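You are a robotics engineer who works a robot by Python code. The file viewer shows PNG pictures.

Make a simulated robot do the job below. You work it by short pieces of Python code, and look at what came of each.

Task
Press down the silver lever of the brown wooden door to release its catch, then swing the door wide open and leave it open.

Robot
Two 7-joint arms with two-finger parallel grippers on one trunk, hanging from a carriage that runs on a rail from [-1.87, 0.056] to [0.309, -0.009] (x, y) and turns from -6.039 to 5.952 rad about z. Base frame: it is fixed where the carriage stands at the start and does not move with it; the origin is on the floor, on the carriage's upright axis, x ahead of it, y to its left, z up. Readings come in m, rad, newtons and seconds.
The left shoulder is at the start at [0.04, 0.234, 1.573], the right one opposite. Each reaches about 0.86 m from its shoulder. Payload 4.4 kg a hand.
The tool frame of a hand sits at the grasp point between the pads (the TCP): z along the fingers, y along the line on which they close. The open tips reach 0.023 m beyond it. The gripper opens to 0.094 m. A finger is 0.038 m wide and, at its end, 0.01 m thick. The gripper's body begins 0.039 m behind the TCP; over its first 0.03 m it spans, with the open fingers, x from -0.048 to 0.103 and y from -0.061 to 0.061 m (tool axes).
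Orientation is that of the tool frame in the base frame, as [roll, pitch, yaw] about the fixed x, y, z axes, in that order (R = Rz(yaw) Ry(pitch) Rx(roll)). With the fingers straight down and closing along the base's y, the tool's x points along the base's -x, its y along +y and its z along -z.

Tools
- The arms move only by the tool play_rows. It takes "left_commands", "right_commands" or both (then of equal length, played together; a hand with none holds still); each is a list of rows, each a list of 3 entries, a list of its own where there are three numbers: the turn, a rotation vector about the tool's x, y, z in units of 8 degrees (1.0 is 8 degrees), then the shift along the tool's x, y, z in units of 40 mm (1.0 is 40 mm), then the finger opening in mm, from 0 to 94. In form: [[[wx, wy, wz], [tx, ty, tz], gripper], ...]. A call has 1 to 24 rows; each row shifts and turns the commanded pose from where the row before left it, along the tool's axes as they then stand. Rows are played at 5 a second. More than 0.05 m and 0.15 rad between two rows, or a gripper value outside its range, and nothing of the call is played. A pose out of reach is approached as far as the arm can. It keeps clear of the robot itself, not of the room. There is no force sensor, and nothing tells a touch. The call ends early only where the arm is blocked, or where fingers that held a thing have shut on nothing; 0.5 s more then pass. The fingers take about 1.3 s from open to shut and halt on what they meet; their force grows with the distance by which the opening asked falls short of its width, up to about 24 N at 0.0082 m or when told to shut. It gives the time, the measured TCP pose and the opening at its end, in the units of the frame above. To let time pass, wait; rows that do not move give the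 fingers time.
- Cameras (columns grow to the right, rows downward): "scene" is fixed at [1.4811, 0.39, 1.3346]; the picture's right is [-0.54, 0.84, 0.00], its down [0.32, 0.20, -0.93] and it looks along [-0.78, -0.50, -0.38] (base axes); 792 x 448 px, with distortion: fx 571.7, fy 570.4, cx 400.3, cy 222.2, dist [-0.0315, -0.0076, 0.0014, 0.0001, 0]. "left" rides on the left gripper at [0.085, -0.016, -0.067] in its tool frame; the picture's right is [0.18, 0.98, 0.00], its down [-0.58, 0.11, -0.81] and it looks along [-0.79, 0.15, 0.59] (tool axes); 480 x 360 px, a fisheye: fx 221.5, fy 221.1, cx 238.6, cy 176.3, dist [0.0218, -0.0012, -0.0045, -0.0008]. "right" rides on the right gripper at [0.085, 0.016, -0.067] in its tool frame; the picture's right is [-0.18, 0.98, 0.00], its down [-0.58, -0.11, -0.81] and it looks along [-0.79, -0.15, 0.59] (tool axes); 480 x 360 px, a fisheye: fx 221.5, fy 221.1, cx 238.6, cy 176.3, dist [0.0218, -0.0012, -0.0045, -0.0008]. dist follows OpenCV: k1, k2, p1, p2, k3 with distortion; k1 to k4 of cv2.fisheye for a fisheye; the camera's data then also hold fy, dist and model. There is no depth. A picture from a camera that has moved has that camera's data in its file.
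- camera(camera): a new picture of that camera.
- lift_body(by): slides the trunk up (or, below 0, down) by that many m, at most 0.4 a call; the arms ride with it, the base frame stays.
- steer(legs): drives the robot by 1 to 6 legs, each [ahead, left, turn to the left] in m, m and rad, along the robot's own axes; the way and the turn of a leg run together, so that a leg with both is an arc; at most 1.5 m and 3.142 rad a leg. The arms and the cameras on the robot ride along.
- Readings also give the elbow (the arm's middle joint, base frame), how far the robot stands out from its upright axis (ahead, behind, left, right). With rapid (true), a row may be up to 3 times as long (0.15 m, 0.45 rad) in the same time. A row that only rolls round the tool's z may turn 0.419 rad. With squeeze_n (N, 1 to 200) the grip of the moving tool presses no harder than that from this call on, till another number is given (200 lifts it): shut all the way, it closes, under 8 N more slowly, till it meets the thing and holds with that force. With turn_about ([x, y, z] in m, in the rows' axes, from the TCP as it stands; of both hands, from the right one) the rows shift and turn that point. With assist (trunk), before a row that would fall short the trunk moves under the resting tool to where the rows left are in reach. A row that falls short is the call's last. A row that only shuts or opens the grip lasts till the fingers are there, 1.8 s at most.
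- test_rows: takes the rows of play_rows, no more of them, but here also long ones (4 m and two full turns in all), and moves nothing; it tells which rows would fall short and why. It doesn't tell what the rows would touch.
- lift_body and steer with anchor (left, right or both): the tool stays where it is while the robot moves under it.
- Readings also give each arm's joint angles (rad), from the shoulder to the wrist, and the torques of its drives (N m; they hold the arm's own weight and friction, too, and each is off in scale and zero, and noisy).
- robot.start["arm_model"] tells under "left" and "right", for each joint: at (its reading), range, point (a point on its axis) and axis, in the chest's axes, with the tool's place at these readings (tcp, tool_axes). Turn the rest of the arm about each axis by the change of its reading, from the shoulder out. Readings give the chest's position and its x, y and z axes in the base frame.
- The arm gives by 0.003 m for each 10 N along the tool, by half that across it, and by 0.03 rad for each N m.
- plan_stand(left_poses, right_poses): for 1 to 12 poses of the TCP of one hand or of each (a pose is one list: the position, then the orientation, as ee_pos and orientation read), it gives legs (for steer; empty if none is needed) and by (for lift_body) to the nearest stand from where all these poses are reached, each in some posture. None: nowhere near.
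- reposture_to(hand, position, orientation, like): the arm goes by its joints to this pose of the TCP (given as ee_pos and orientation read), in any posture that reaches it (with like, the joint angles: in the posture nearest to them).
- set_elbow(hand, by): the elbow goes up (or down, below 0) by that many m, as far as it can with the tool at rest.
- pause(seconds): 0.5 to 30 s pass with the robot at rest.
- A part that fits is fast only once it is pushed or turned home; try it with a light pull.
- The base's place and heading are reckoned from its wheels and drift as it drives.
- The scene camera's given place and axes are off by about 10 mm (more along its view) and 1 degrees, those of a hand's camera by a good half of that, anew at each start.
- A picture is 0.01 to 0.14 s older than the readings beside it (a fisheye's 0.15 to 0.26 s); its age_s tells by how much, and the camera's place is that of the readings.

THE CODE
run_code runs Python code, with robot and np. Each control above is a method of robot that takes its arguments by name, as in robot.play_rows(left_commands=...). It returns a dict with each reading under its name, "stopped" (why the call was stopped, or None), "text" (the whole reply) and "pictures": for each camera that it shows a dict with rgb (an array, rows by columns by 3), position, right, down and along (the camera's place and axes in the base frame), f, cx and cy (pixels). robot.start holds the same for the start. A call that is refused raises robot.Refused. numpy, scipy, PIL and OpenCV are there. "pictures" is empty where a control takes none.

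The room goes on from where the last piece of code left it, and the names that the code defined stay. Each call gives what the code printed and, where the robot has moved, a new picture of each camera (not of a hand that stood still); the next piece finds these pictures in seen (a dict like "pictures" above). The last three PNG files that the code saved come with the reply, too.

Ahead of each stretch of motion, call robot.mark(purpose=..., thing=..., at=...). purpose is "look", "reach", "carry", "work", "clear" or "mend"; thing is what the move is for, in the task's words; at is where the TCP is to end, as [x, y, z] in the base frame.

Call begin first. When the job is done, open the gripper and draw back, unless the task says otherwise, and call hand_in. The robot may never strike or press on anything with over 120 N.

Request:
begin()

```text
The code runs in /workdir/runs/start0.
time_s: 0.0
left_ee_pos: [0.537, 0.188, 1.1153]
left_orientation: [3.141, 0.0, -3.141]
left_finger_gap: 0.094
left_joint angles: [0.45, 0.18, -0.389, 1.382, 0.323, -1.74, 0.344]
left_joint torques: [15.43, 1.61, 4.9, 6.79, -0.23, 0.01, 0.11]
left_elbow: [0.2263, 0.2907, 1.2513]
right_ee_pos: [0.4904, -0.3012, 1.1845]
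right_orientation: [-3.14, 0.0, -3.141]
right_finger_gap: 0.0942
right_joint angles: [0.316, 0.236, -0.047, 1.705, 0.264, -2.005, 0.086]
right_joint torques: [13.8, 3.3, 1.96, 7.23, -0.06, -0.28, 0.06]
right_elbow: [0.1824, -0.3202, 1.2349]
trunk travel left (down, up): [-0.71, 0.06]
robot x, y, heading: [0.0007, 0.0025, -0.004]
stands out: [0.586, 0.094, 0.361, 0.381]
chest position: [0.0, 0.0001, 1.573]
chest axes: [[1.0, 0.0, 0.0], [0.0, 1.0, 0.0], [0.0, 0.0, 1.0]]
at 0 s; pictures: scene, right, left
```

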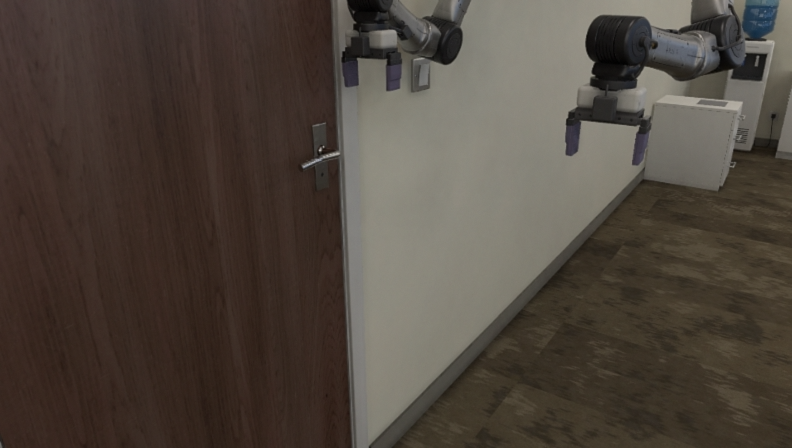

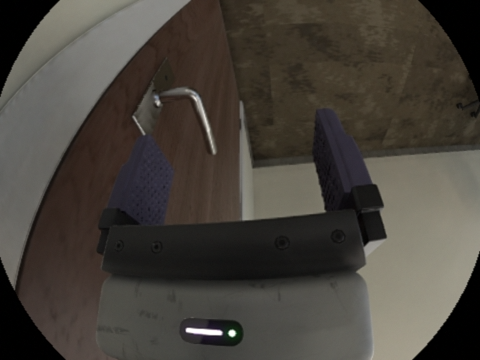

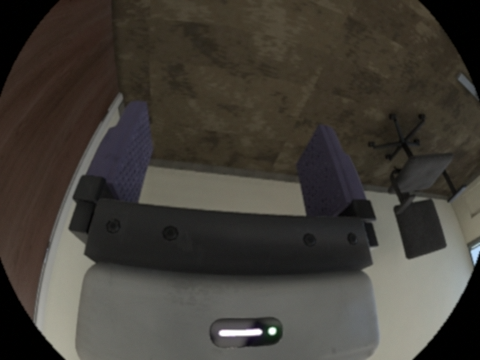

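```python
import cv2, json
from PIL import Image
S=robot.start
for k,v in S.items():
    if k not in ('pictures','text'): print(k, v)
for n,p in S['pictures'].items():
    print(n, {k:v for k,v in p.items() if k!='rgb'})
    im=Image.fromarray(p['rgb']); 
    s=2 if n=='scene' else 3
    im.resize((im.width*s,im.height*s),Image.LANCZOS).save(f'{n}0.png')
```

```text
stopped None
time_s 0.0
left_ee_pos [0.537, 0.188, 1.1153]
left_orientation [3.141, 0.0, -3.141]
left_finger_gap 0.094
left_joint angles [0.45, 0.18, -0.389, 1.382, 0.323, -1.74, 0.344]
left_joint torques [15.43, 1.61, 4.9, 6.79, -0.23, 0.01, 0.11]
left_elbow [0.2263, 0.2907, 1.2513]
right_ee_pos [0.4904, -0.3012, 1.1845]
right_orientation [-3.14, 0.0, -3.141]
right_finger_gap 0.0942
right_joint angles [0.316, 0.236, -0.047, 1.705, 0.264, -2.005, 0.086]
right_joint torques [13.8, 3.3, 1.96, 7.23, -0.06, -0.28, 0.06]
right_elbow [0.1824, -0.3202, 1.2349]
trunk travel left (down, up) [-0.71, 0.06]
robot x, y, heading [0.0007, 0.0025, -0.004]
stands out [0.586, 0.094, 0.361, 0.381]
chest position [0.0, 0.0001, 1.573]
chest axes [[1.0, 0.0, 0.0], [0.0, 1.0, 0.0], [0.0, 0.0, 1.0]]
arm_model {'left': {'at': [0.4496, 0.17907, -0.38903, 1.38178, 0.32341, -1.74009, 0.3447], 'range': [[-1.15192, 2.96706], [-0.40143, 2.56563], [-2.56563, 2.56563], [0.03491, 2.51327], [-2.86234, 2.86234], [-2.00713, 2.00713], [-3.00197, 3.00197]], 'point': [[0.04, 0.1614, 0.0], [0.04, 0.2343, 0.0], [0.088, 0.2544, -0.0996], [0.2271, 0.2894, -0.3212], [0.3318, 0.2624, -0.3329], [0.5371, 0.1886, -0.2956], [0.5371, 0.1886, -0.3506]], 'axis': [[0.0, -1.0, 0.0], [0.9007, 0.0, 0.4345], [-0.4276, -0.1781, 0.8862], [-0.27, -0.9105, -0.3133], [-0.9277, 0.3331, -0.1686], [-0.3379, -0.9412, 0.0], [-0.0001, 0.0, 1.0]], 'slides': [False, False, False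, False, False, False, False], 'tcp': [0.5372, 0.1886, -0.4576], 'tool_axes': [[-1.0, 0.0, -0.0001], [0.0, 1.0, 0.0], [0.0001, 0.0, -1.0]]}, 'right': {'at': [0.31625, 0.23527, -0.04782, 1.70466, 0.26354, -2.00486, 0.085], 'range': [[-1.15192, 2.96706], [-0.40143, 2.56563], [-2.56563, 2.56563], [0.03491, 2.51327], [-2.86234, 2.86234], [-2.00713, 2.00713], [-3.00197, 3.00197]], 'point': [[0.04, -0.1614, 0.0], [0.04, -0.2344, 0.0], [0.074, -0.2605, -0.1038], [0.183, -0.3202, -0.3367], [0.2905, -0.3192, -0.3203], [0.4906, -0.3022, -0.2272], [0.4906, -0.3022, -0.2822]], 'axis': [[0.0, -1.0, 0.0], [-0.9504, 0.0, -0.3109], [0.3024, -0.2332, -0.9242], [-0.027, -0.9713, 0.2362], [0.9039, 0.0771, 0.4206], [0.085, -0.9964, -0.0001], [0.0, 0.0001, -1.0]], 'slides': [False, False, False, False, False, False, False], 'tcp': [0.4906, -0.3021, -0.3892], 'tool_axes': [[-1.0, -0.0001, 0.0], [-0.0001, 1.0, 0.0001], [0.0, 0.0001, -1.0]]}}
scene {'position': array([1.4811, 0.39  , 1.3346]), 'right': array([-0.536 ,  0.8442,  0.    ]), 'down': array([ 0.3178,  0.2018, -0.9264]), 'along': array([-0.7821, -0.4966, -0.3765]), 'f': 571.7, 'cx': 400.3, 'cy': 222.2, 'fy': 570.4, 'dist': array([-0.0315, -0.0076,  0.0014,  0.0001,  0.    ]), 'model': 'radial', 'age_s': 0.084}
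right {'position': array([ 0.4049, -0.2864,  1.251 ]), 'right': array([1.838e-01, 9.829e-01, 3.000e-04]), 'down': array([ 0.5819, -0.109 ,  0.8059]), 'along': array([ 0.7922, -0.1479, -0.592 ]), 'f': 221.5, 'cx': 238.6, 'cy': 176.3, 'fy': 221.1, 'dist': array([ 0.0218, -0.0012, -0.0045, -0.0008]), 'model': 'fisheye', 'age_s': 0.195}
left {'position': array([0.4526, 0.1741, 1.1832]), 'right': array([-1.846e-01,  9.828e-01, -3.000e-04]), 'down': array([0.58  , 0.1092, 0.8073]), 'along': array([ 0.7934,  0.1487, -0.5902]), 'f': 221.5, 'cx': 238.6, 'cy': 176.3, 'fy': 221.1, 'dist': array([ 0.0218, -0.0012, -0.0045, -0.0008]), 'model': 'fisheye', 'age_s': 0.216}
at 0 s; pictures: scene0.png, right0.png, left0.png
```

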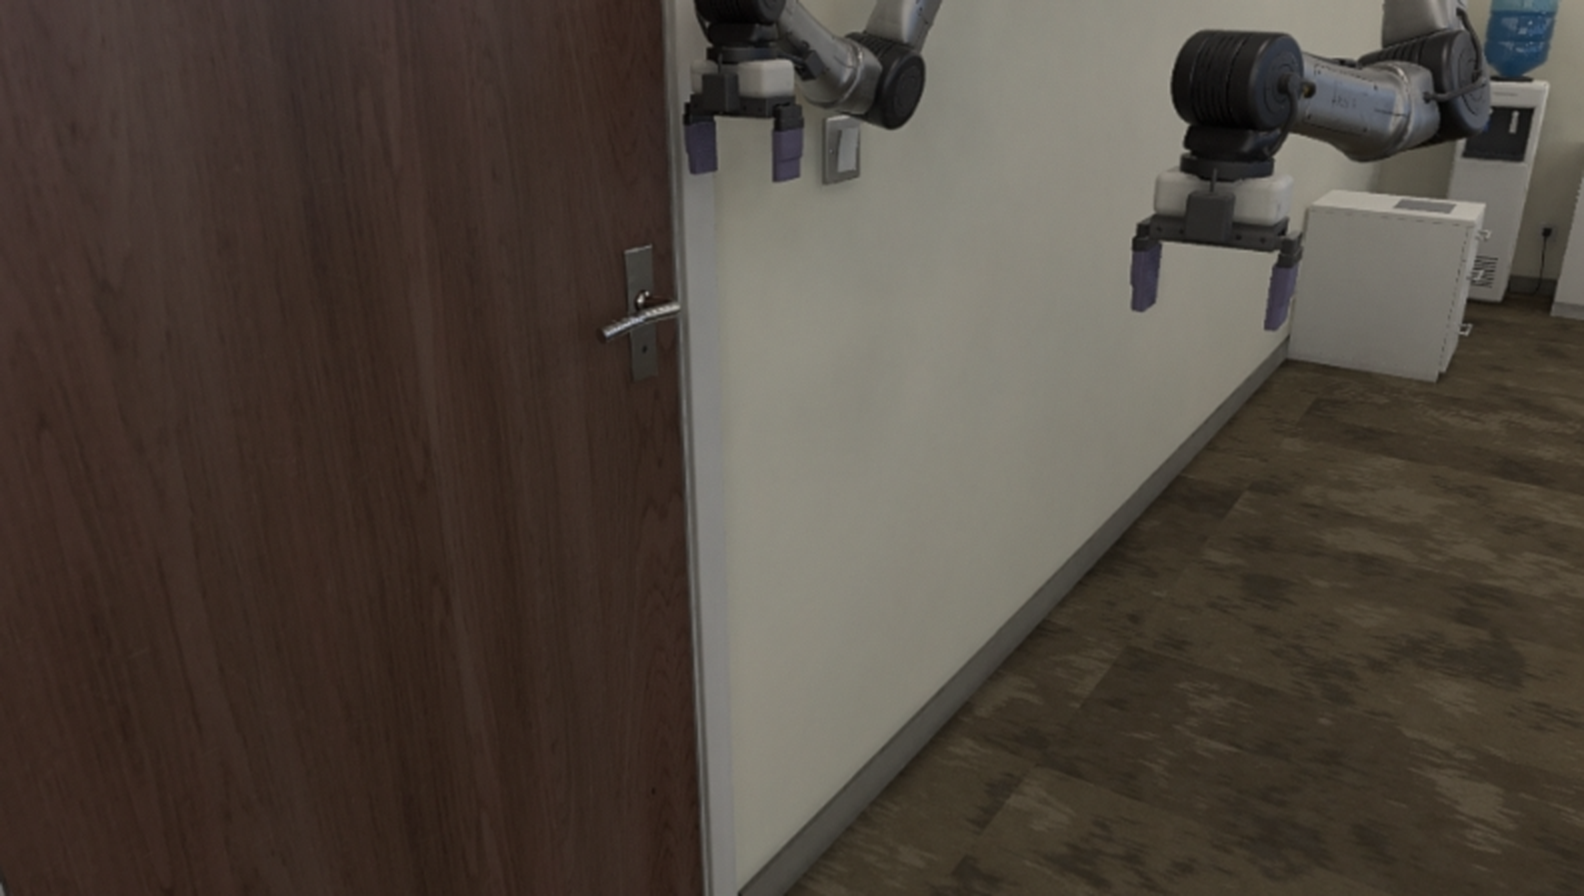

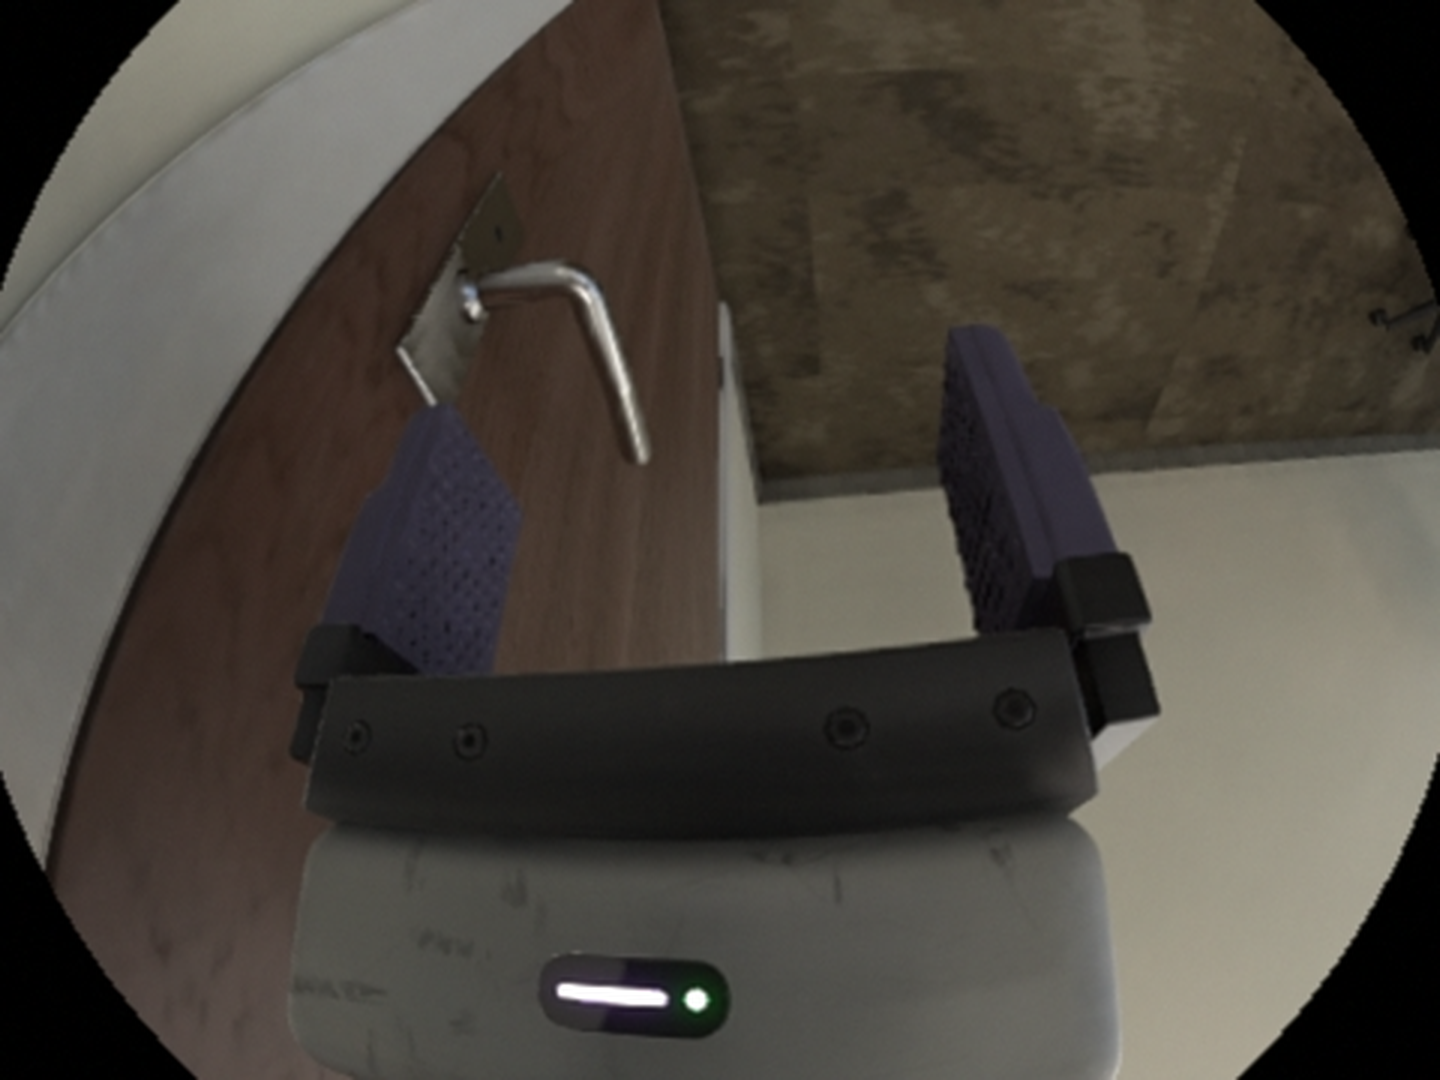

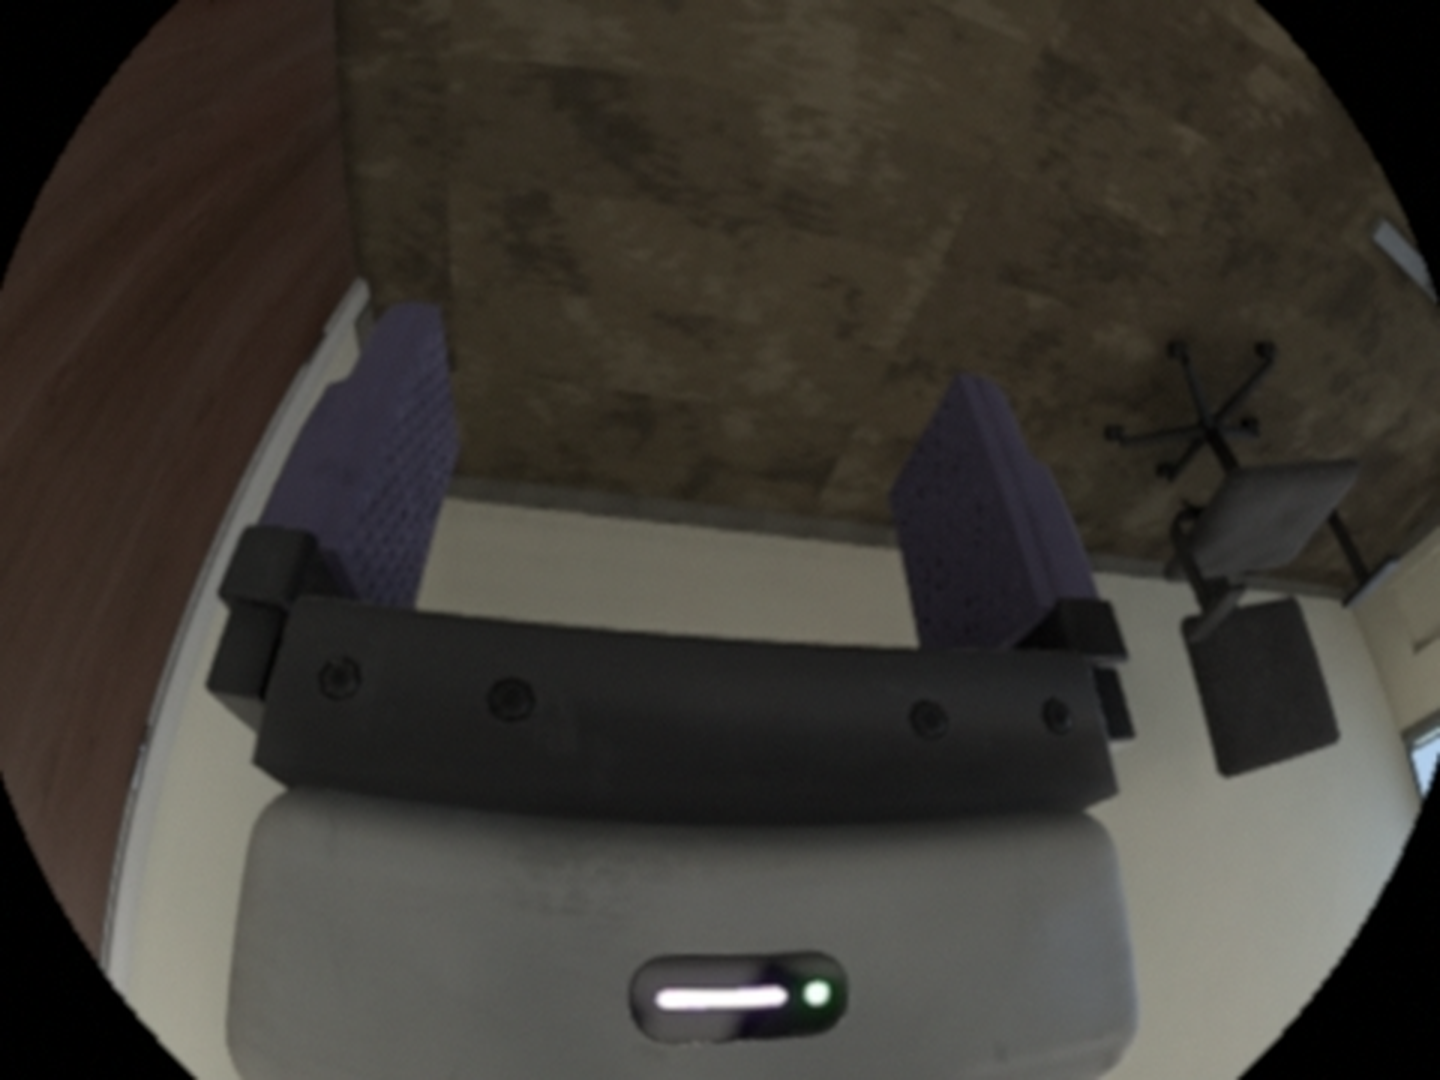

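```python
from scipy.spatial.transform import Rotation as Rot
from scipy.optimize import least_squares
def Kof(p): return np.array([[p['f'],0,p['cx']],[0,p['fy'],p['cy']],[0,0,1.]])
def Rof(p): return np.stack([p['right'],p['down'],p['along']],1)
def ray(p,uv):
    uv=np.array(uv,float).reshape(-1,1,2)
    if p['model']=='fisheye':
        xd=(uv[:,0,0]-p['cx'])/p['f']; yd=(uv[:,0,1]-p['cy'])/p['fy']
        td=np.hypot(xd,yd); t=td.copy(); k=p['dist']
        for _ in range(30):
            t=td/(1+k[0]*t**2+k[1]*t**4+k[2]*t**6+k[3]*t**8)
        d=np.stack([np.sin(t)*xd/td,np.sin(t)*yd/td,np.cos(t)],1)
    else:
        n=cv2.undistortPoints(uv,Kof(p),np.array(p['dist'])).reshape(-1,2)
        d=np.c_[n,np.ones(len(n))]
    d=d@Rof(p).T; d/=np.linalg.norm(d,axis=1,keepdims=True)
    return d[0] if len(d)==1 else d
def proj(p,X):
    X=np.array(X,float).reshape(-1,3)
    c=(X-p['position'])@Rof(p)
    if p['model']=='fisheye':
        r=np.hypot(c[:,0],c[:,1]); t=np.arctan2(r,c[:,2]); k=p['dist']
        td=t*(1+k[0]*t**2+k[1]*t**4+k[2]*t**6+k[3]*t**8)
        o=np.stack([p['cx']+p['f']*td*c[:,0]/r,p['cy']+p['fy']*td*c[:,1]/r],1)
    else:
        o=cv2.projectPoints(c,np.zeros(3),np.zeros(3),Kof(p),np.array(p['dist']))[0].reshape(-1,2)
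    return o[0] if len(o)==1 else o
def tri(obs):
    A=np.zeros((3,3));b=np.zeros(3)
    for p,uv in obs:
        d=ray(p,uv);M=np.eye(3)-np.outer(d,d);A+=M;b+=M@p['position']
    X=np.linalg.solve(A,b)
    return X,[np.round(proj(p,X)-uv,1) for p,uv in obs]
def onplane(p,uv,n,c):
    d=ray(p,uv); n=np.array(n,float)
    t=(c-n@p['position'])/(d@n)
    return p['position']+(d*t if d.ndim==1 else d*t[:,None])
from PIL import ImageDraw
def crop(p,box,s,name,gain=1.0,pts=None,grid=10):
    a=np.clip((p['rgb']/255.)**(1/gain)*255,0,255).astype(np.uint8)
    im=Image.fromarray(a).crop(box); im=im.resize((im.width*s,im.height*s),Image.BICUBIC)
    d=ImageDraw.Draw(im)
    if grid:
        for u in range((box[0]//grid+1)*grid,box[2],grid):
            x=(u-box[0]+.5)*s; d.line([x,0,x,8],fill=(255,255,0)); d.text((x+2,8),str(u),fill=(255,255,0))
        for v in range((box[1]//grid+1)*grid,box[3],grid):
            y=(v-box[1]+.5)*s; d.line([0,y,8,y],fill=(255,255,0)); d.text((10,y-5),str(v),fill=(255,255,0))
    if pts is not None:
        for u,v in np.array(pts).reshape(-1,2):
            x=(u-box[0]+.5)*s;y=(v-box[1]+.5)*s
            d.ellipse([x-2,y-2,x+2,y+2],fill=(0,255,0))
    im.save(name)
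P0=S['pictures']
crop(P0['scene'],(280,110,370,200),11,'a.png',1.4)
crop(P0['right'],(120,45,270,185),8,'b.png',1.4)
crop(P0['left'],(20,70,170,340),5,'c.png',1.4)
```

```text
at 0 s; pictures: a.png, b.png, c.png
```

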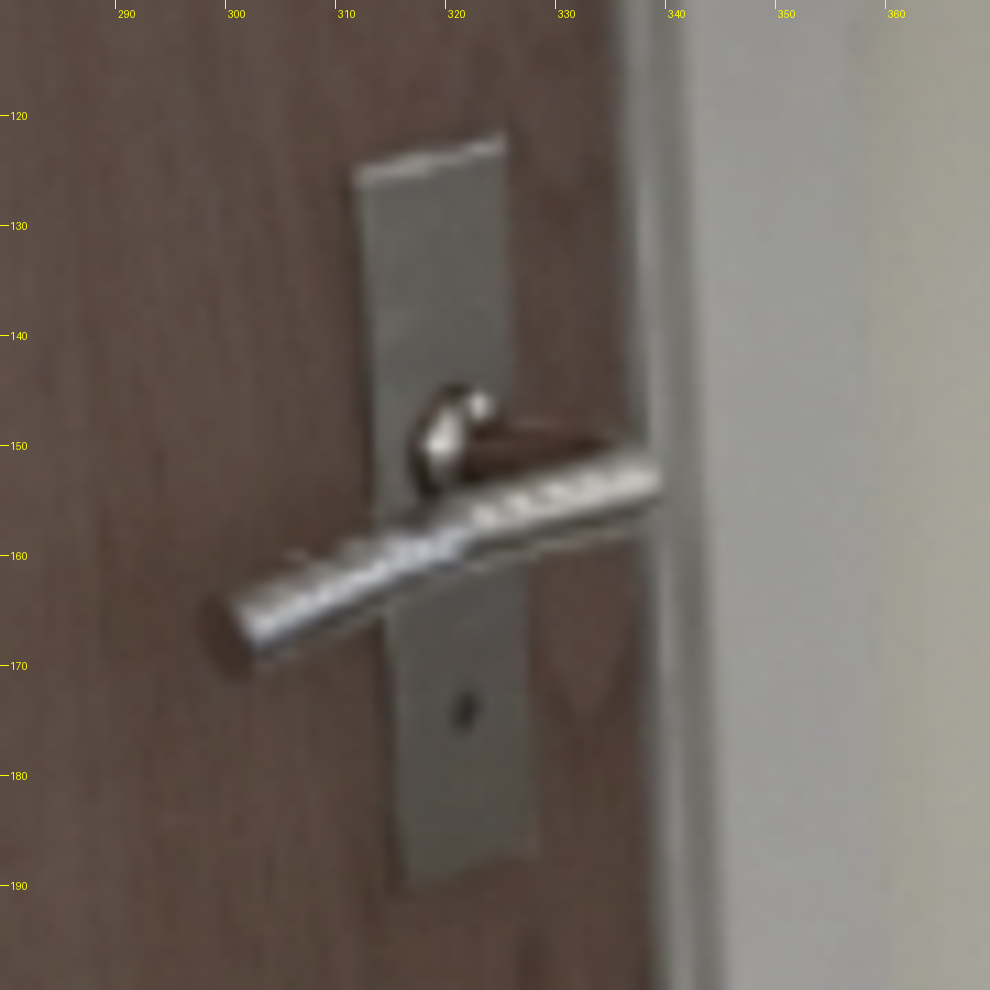

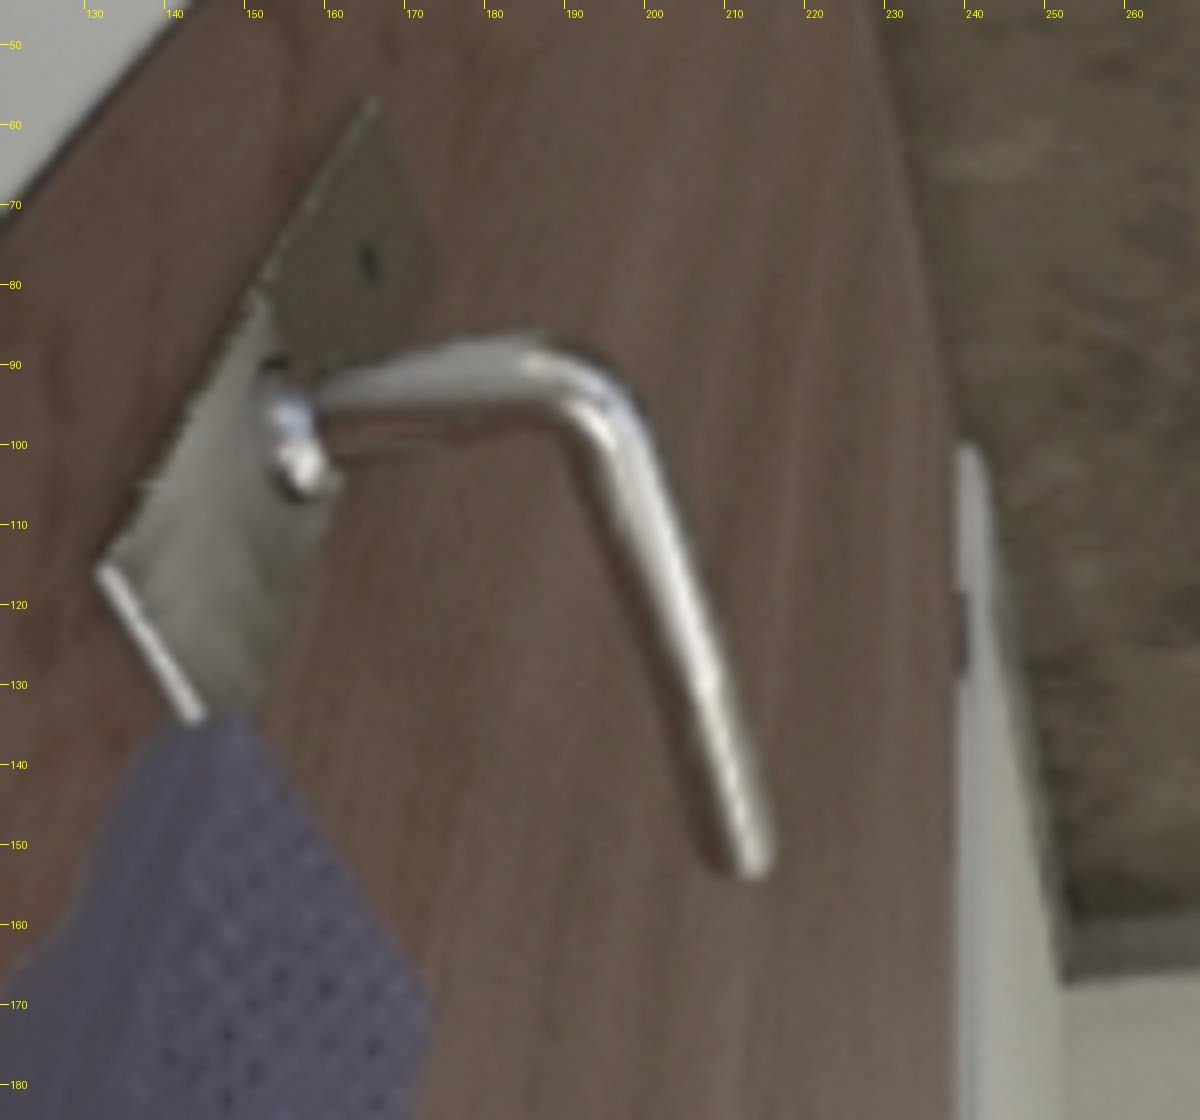

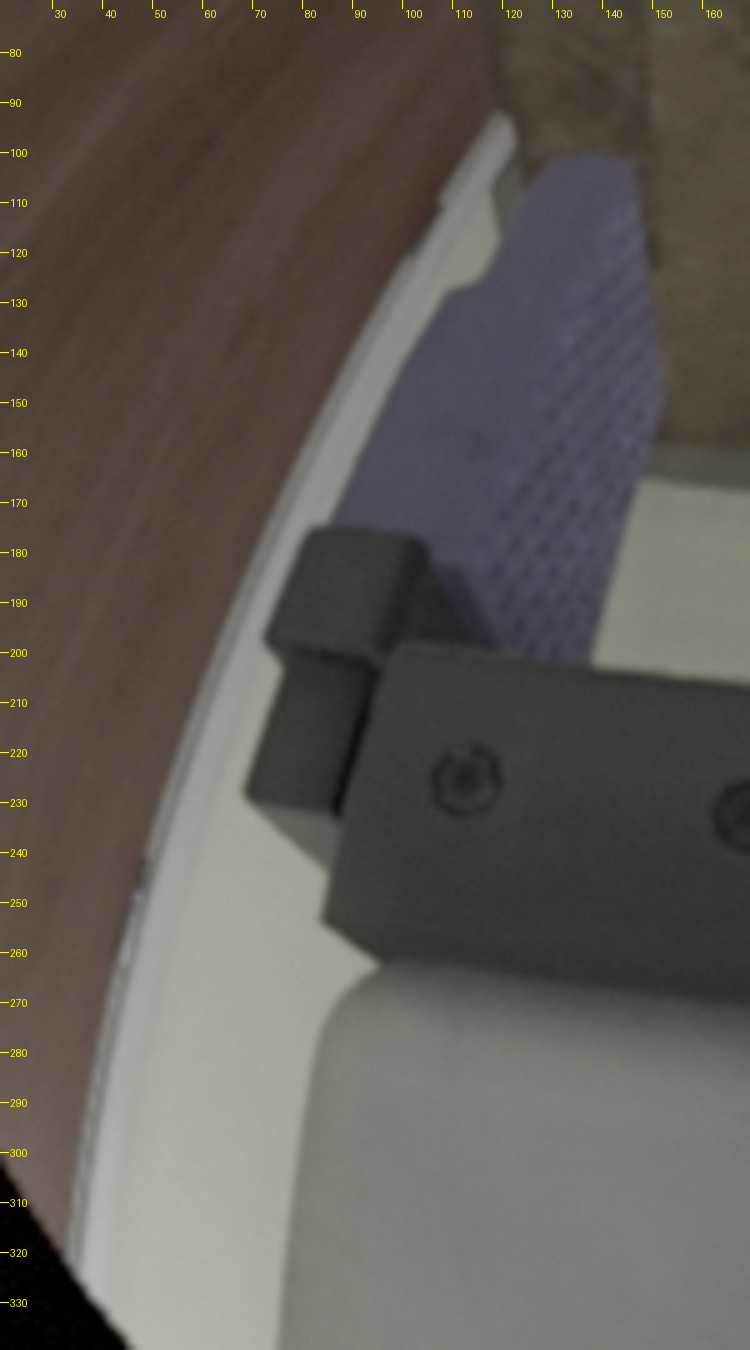

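```python
np.set_printoptions(precision=4,suppress=True,linewidth=160)
sc,rc,lc=P0['scene'],P0['right'],P0['left']
pairs={'keyhole':((321.8,174),(165.7,77.5)),'plate top near(-x)':((325.5,122.7),(132.5,115.5)),
'plate bot -x':((328.3,187),(166.3,57)),'plate bot +x':((316.3,190.5),(174.5,77)),
'tip':((300.5,167.3),(211.5,153)),'hub':((321,149.7),(157,98)),'bend':((337,154.3),(193.5,95))}
for k,(a,b) in pairs.items(): print(k,*tri([(sc,a),(rc,b)]))
print('hinge low',*tri([(rc,(239.5,124)),(lc,(104,116))]))
print('frame foot',*tri([(rc,(239.5,100)),(lc,(119,92))]))
print('frame foot floor R',onplane(rc,(239.3,100),[0,0,1],0),'L',onplane(lc,(119,92),[0,0,1],0))
print('door bottom R',onplane(rc,[(219.5,2),(228,46),(233,70),(238.5,97)],[0,0,1],0.005))
print('door bottom L',onplane(lc,[(112,2),(114,46),(117,80)],[0,0,1],0.005))
print('skirting R',onplane(rc,[(253,159)],[0,0,1],0.0))
print('skirting scene',onplane(sc,[(393,447),(500,334),(644,180)],[0,0,1],0.0))
# check of scene cam by fingertips
for h in ('left','right'):
    t=np.array(S[h+'_ee_pos'])
    print(h,proj(sc,[t+[0,-.052,-.023],t+[0,.052,-.023]]))
crop(sc,(330,20,450,110),10,'a.png',1.4)
crop(sc,(550,80,670,180),10,'b.png',1.4)
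crop(sc,(0,380,80,448),10,'c.png',1.4)
```

```text
keyhole [ 0.5357 -0.4214  0.9519] [array([-0.6, -0.3]), array([ 0.7, -0.8])]
plate top near(-x) [ 0.5157 -0.4218  1.067 ] [array([-1.3, -1.2]), array([ 2. , -2.8])]
plate bot -x [ 0.5155 -0.4221  0.9153] [array([-0.9, -0.4]), array([ 1. , -1.1])]
plate bot +x [ 0.5548 -0.4228  0.9174] [array([-0.3, -0.1]), array([ 0.3, -0.3])]
tip [ 0.6558 -0.3756  1.0069] [array([-1.5, -1.2]), array([ 1.4, -1.9])]
hub [ 0.5363 -0.4192  1.0088] [array([-0.5, -0.4]), array([ 0.7, -0.9])]
bend [ 0.5443 -0.3693  1.0078] [array([-1. , -0.6]), array([ 1.3, -1.5])]
hinge low [ 1.2094 -0.429   0.3   ] [array([0.4, 2. ]), array([ 0. , -2.1])]
frame foot [ 1.1991 -0.4262  0.0762] [array([0.4, 1.9]), array([ 0.1, -2. ])]
frame foot floor R [ 1.2345 -0.4364  0.    ] L [ 1.2667 -0.4709  0.    ]
door bottom R [[ 0.5802 -0.4176  0.005 ]
 [ 0.8434 -0.4286  0.005 ]
 [ 1.0036 -0.4322  0.005 ]
 [ 1.2065 -0.4365  0.005 ]]
door bottom L [[ 0.6679 -0.4453  0.005 ]
 [ 0.9346 -0.4547  0.005 ]
 [ 1.1703 -0.4673  0.005 ]]
skirting R [ 1.8531 -0.43    0.    ]
skirting scene [[ 0.3142 -0.3783  0.    ]
 [-0.4633 -0.35    0.    ]
 [-3.0177 -0.2595  0.    ]]
left [[574.0615 146.8918]
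 [638.6683 156.0114]]
right [[354.8595  79.045 ]
 [396.0679  82.9103]]
at 0 s; pictures: a.png, b.png, c.png
```

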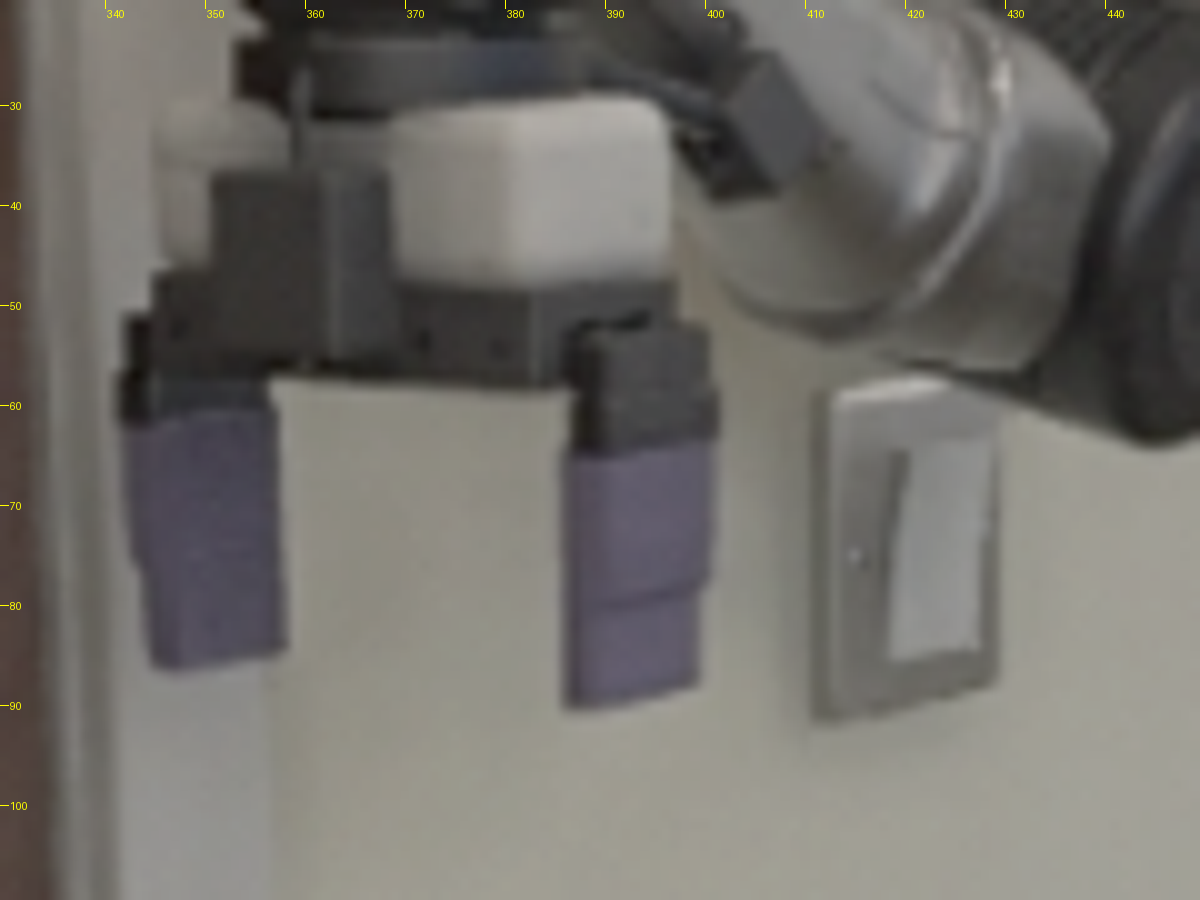

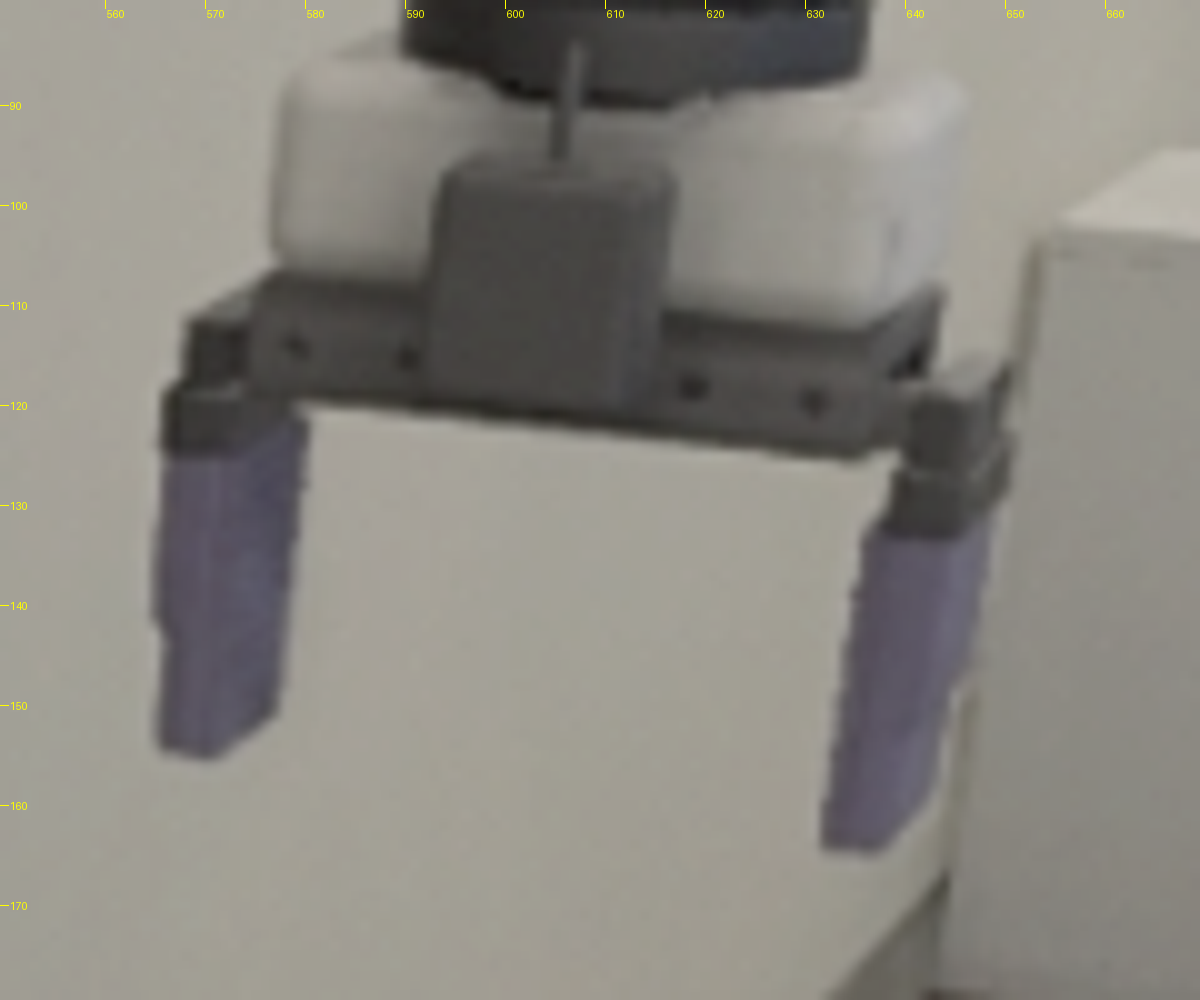

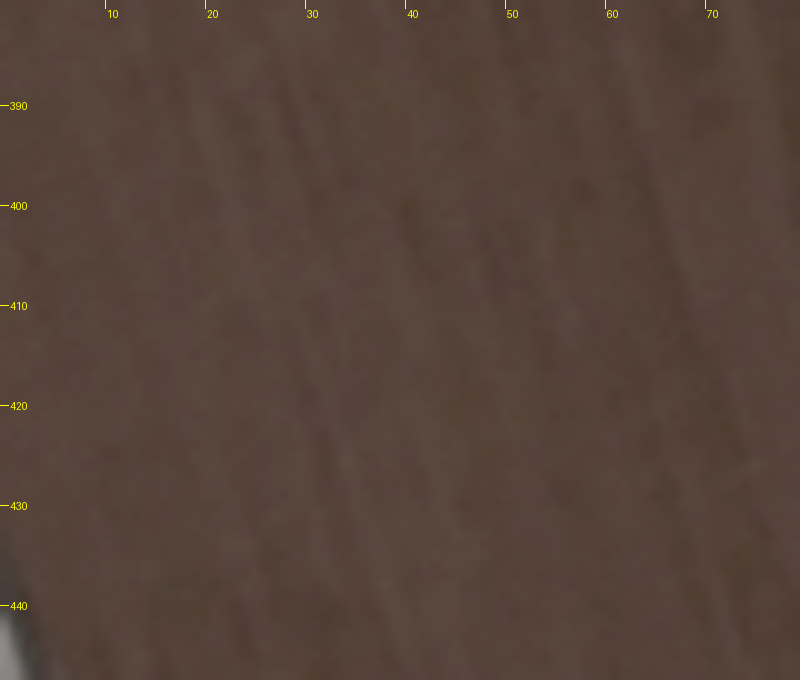

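```python
def Rtool(o): return Rot.from_euler('xyz',o).as_matrix()
def fingerpts(r,h):
    R=Rtool(r[h+'_orientation']);t=np.array(r[h+'_ee_pos']);g=r[h+'_finger_gap']/2
    P=[[x,s*y,.023] for s in(-1,1) for x in(-.019,.019) for y in(g,g+.01)]
    return np.array(P)@R.T+t
crop(rc,(80,90,400,290),4,'a.png',1.5,proj(rc,fingerpts(S,'right')),20)
crop(lc,(60,80,400,290),4,'b.png',1.5,proj(lc,fingerpts(S,'left')),20)
crop(sc,(320,330,480,448),7,'c.png',1.5)
```

```text
at 0 s; pictures: a.png, b.png, c.png
```

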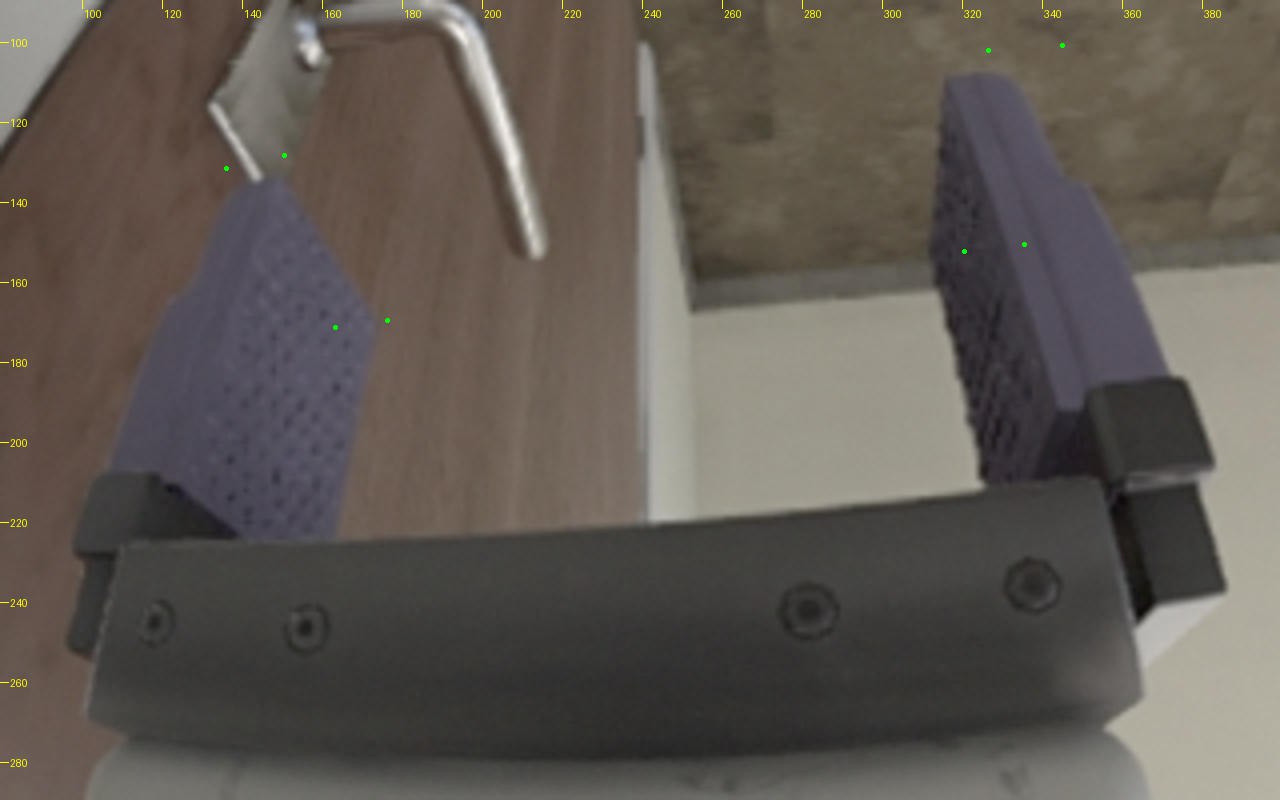

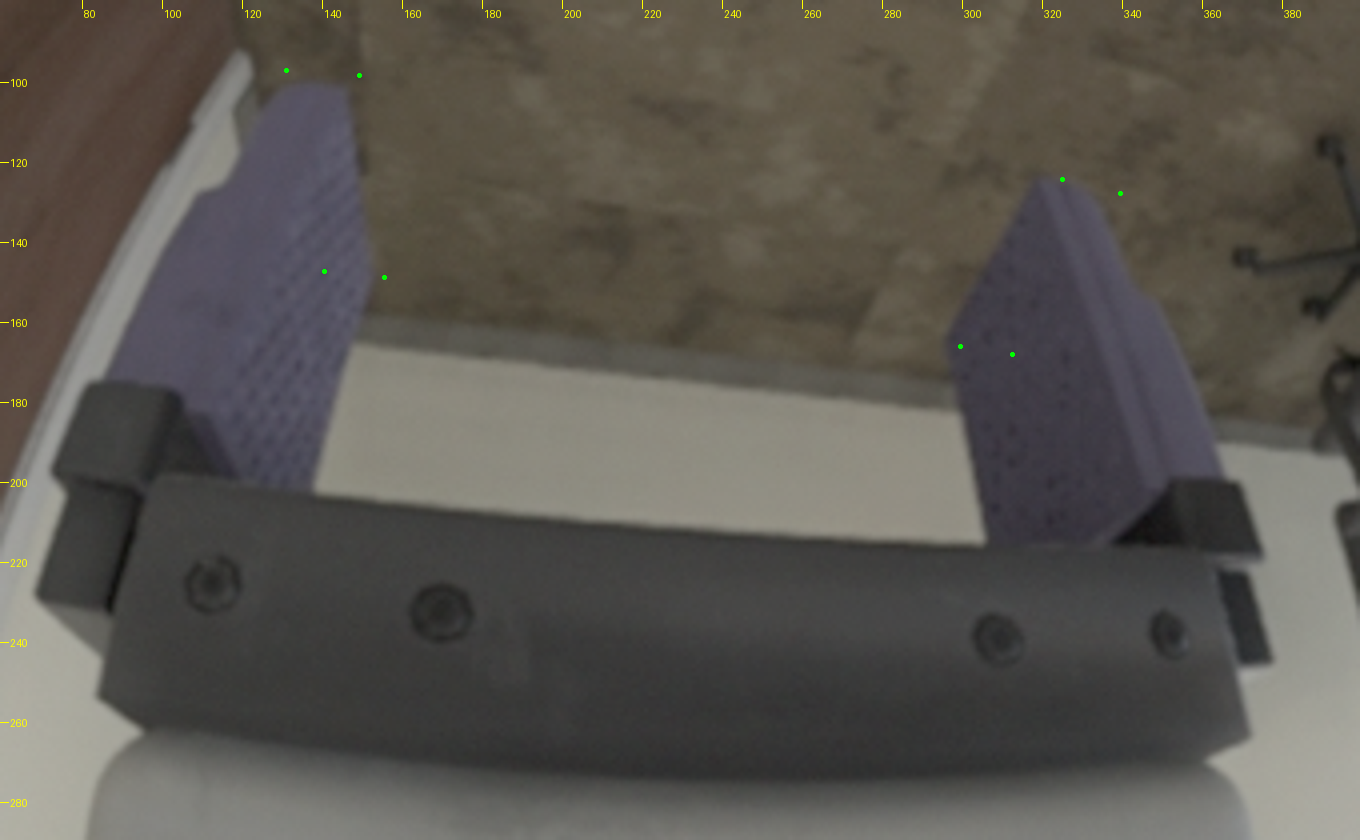

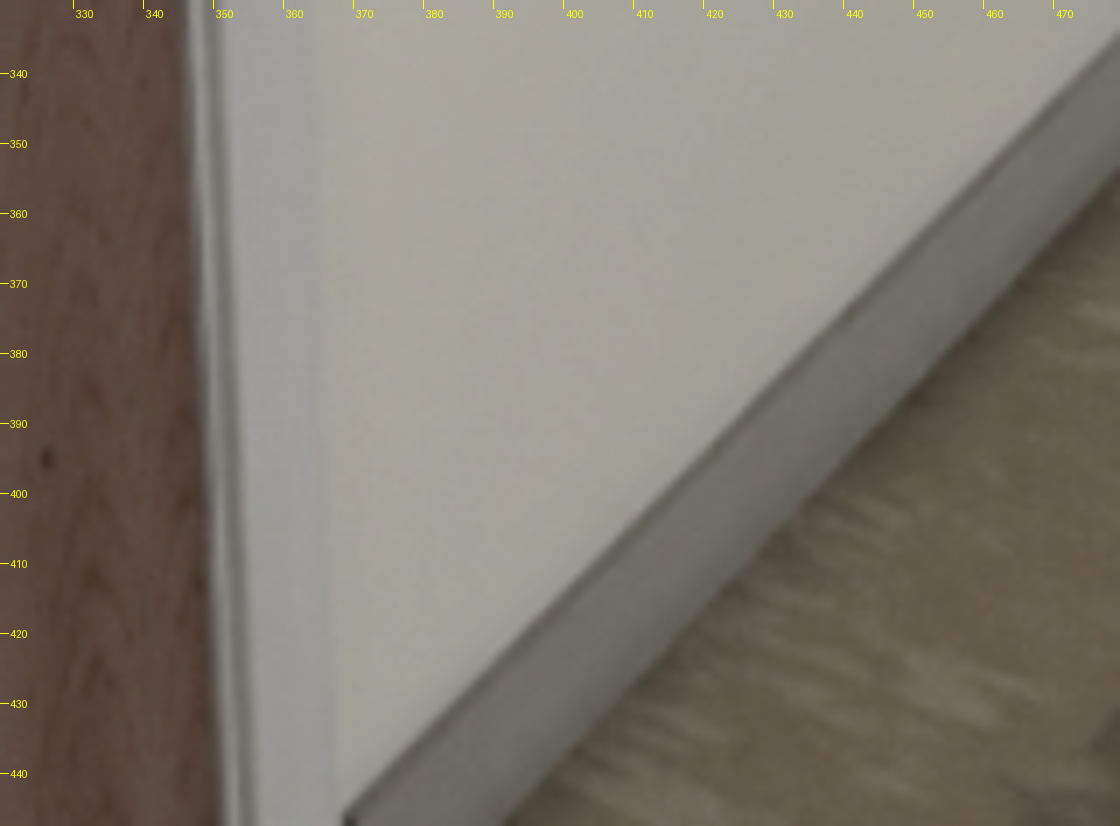

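```python
from scipy.ndimage import map_coordinates, gaussian_filter1d
def edge(p,uv,dirn,w=4,sign=1,ch='lum',valley=False):
    a=p['rgb'].astype(float)
    I=a.mean(2) if ch=='lum' else (a[...,0]-a[...,1])-(a[...,1]-a[...,2]) if ch=='red' else a[...,2]
    d=np.array(dirn,float); d/=np.linalg.norm(d); t=np.array([-d[1],d[0]])
    s=np.arange(-w,w+.01,.1)
    pr=np.mean([map_coordinates(I,[uv[1]+s*d[1]+k*t[1],uv[0]+s*d[0]+k*t[0]],order=3,mode='nearest') for k in(-2,-1,0,1,2)],0)
    g=-gaussian_filter1d(pr,4) if valley else sign*gaussian_filter1d(pr,5,order=1)
    return np.array(uv)+s[np.argmax(g)]*d
def trace(p,poly,n,**k):
    poly=np.array(poly,float); L=np.r_[0,np.cumsum(np.linalg.norm(np.diff(poly,axis=0),axis=1))]
    deg=min(len(poly)-1,3); c=[np.polyfit(L,poly[:,i],deg) for i in(0,1)]
    o=[]
    for s in np.linspace(0,L[-1],n):
        uv=[np.polyval(c[i],s) for i in(0,1)]; t=[np.polyval(np.polyder(c[i]),s) for i in(0,1)]
        o.append(edge(p,uv,[t[1],-t[0]],**k))
    return np.array(o)
E={}
E['s_latch']=trace(sc,[(331,5),(338,160),(351.5,443)],12)
E['s_skirt']=trace(sc,[(640,183),(480,353),(395,443)],10,sign=-1,ch='b',w=5)
E['r_latch']=trace(rc,[(187,4),(123,69),(62,160),(33,222),(18,280)],12,valley=True)
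E['r_hinge']=trace(rc,[(239,104),(239,160),(240,216)],8)
E['r_bot']=trace(rc,[(220,4),(228,46),(238,94)],8,sign=-1,ch='b')
E['l_hinge']=trace(lc,[(116,95),(80,155),(57,211),(40,272),(33,318)],10,w=3)
E['l_bot']=trace(lc,[(112,4),(114,46),(117,84)],8,sign=-1,ch='red')
E['r_far']=trace(rc,[(308,164),(258,167.5)],4); E['r_far']=np.r_[E['r_far'],trace(rc,[(470,150),(370,158)],6)]
E['l_far']=np.r_[trace(lc,[(294,182),(153,165.5)],8),trace(lc,[(386,192),(366,189.5)],2),trace(lc,[(442,199),(420,196)],2)]
crop(sc,(0,0,792,448),2,'a.png',1.4,np.r_[E['s_latch'],E['s_skirt']],50)
crop(rc,(0,0,480,360),3,'b.png',1.4,np.r_[E['r_latch'],E['r_hinge'],E['r_bot'],E['r_far']],50)
crop(lc,(0,0,480,360),3,'c.png',1.4,np.r_[E['l_hinge'],E['l_bot'],E['l_far']],50)
```

```text
at 0 s; pictures: a.png, b.png, c.png
```

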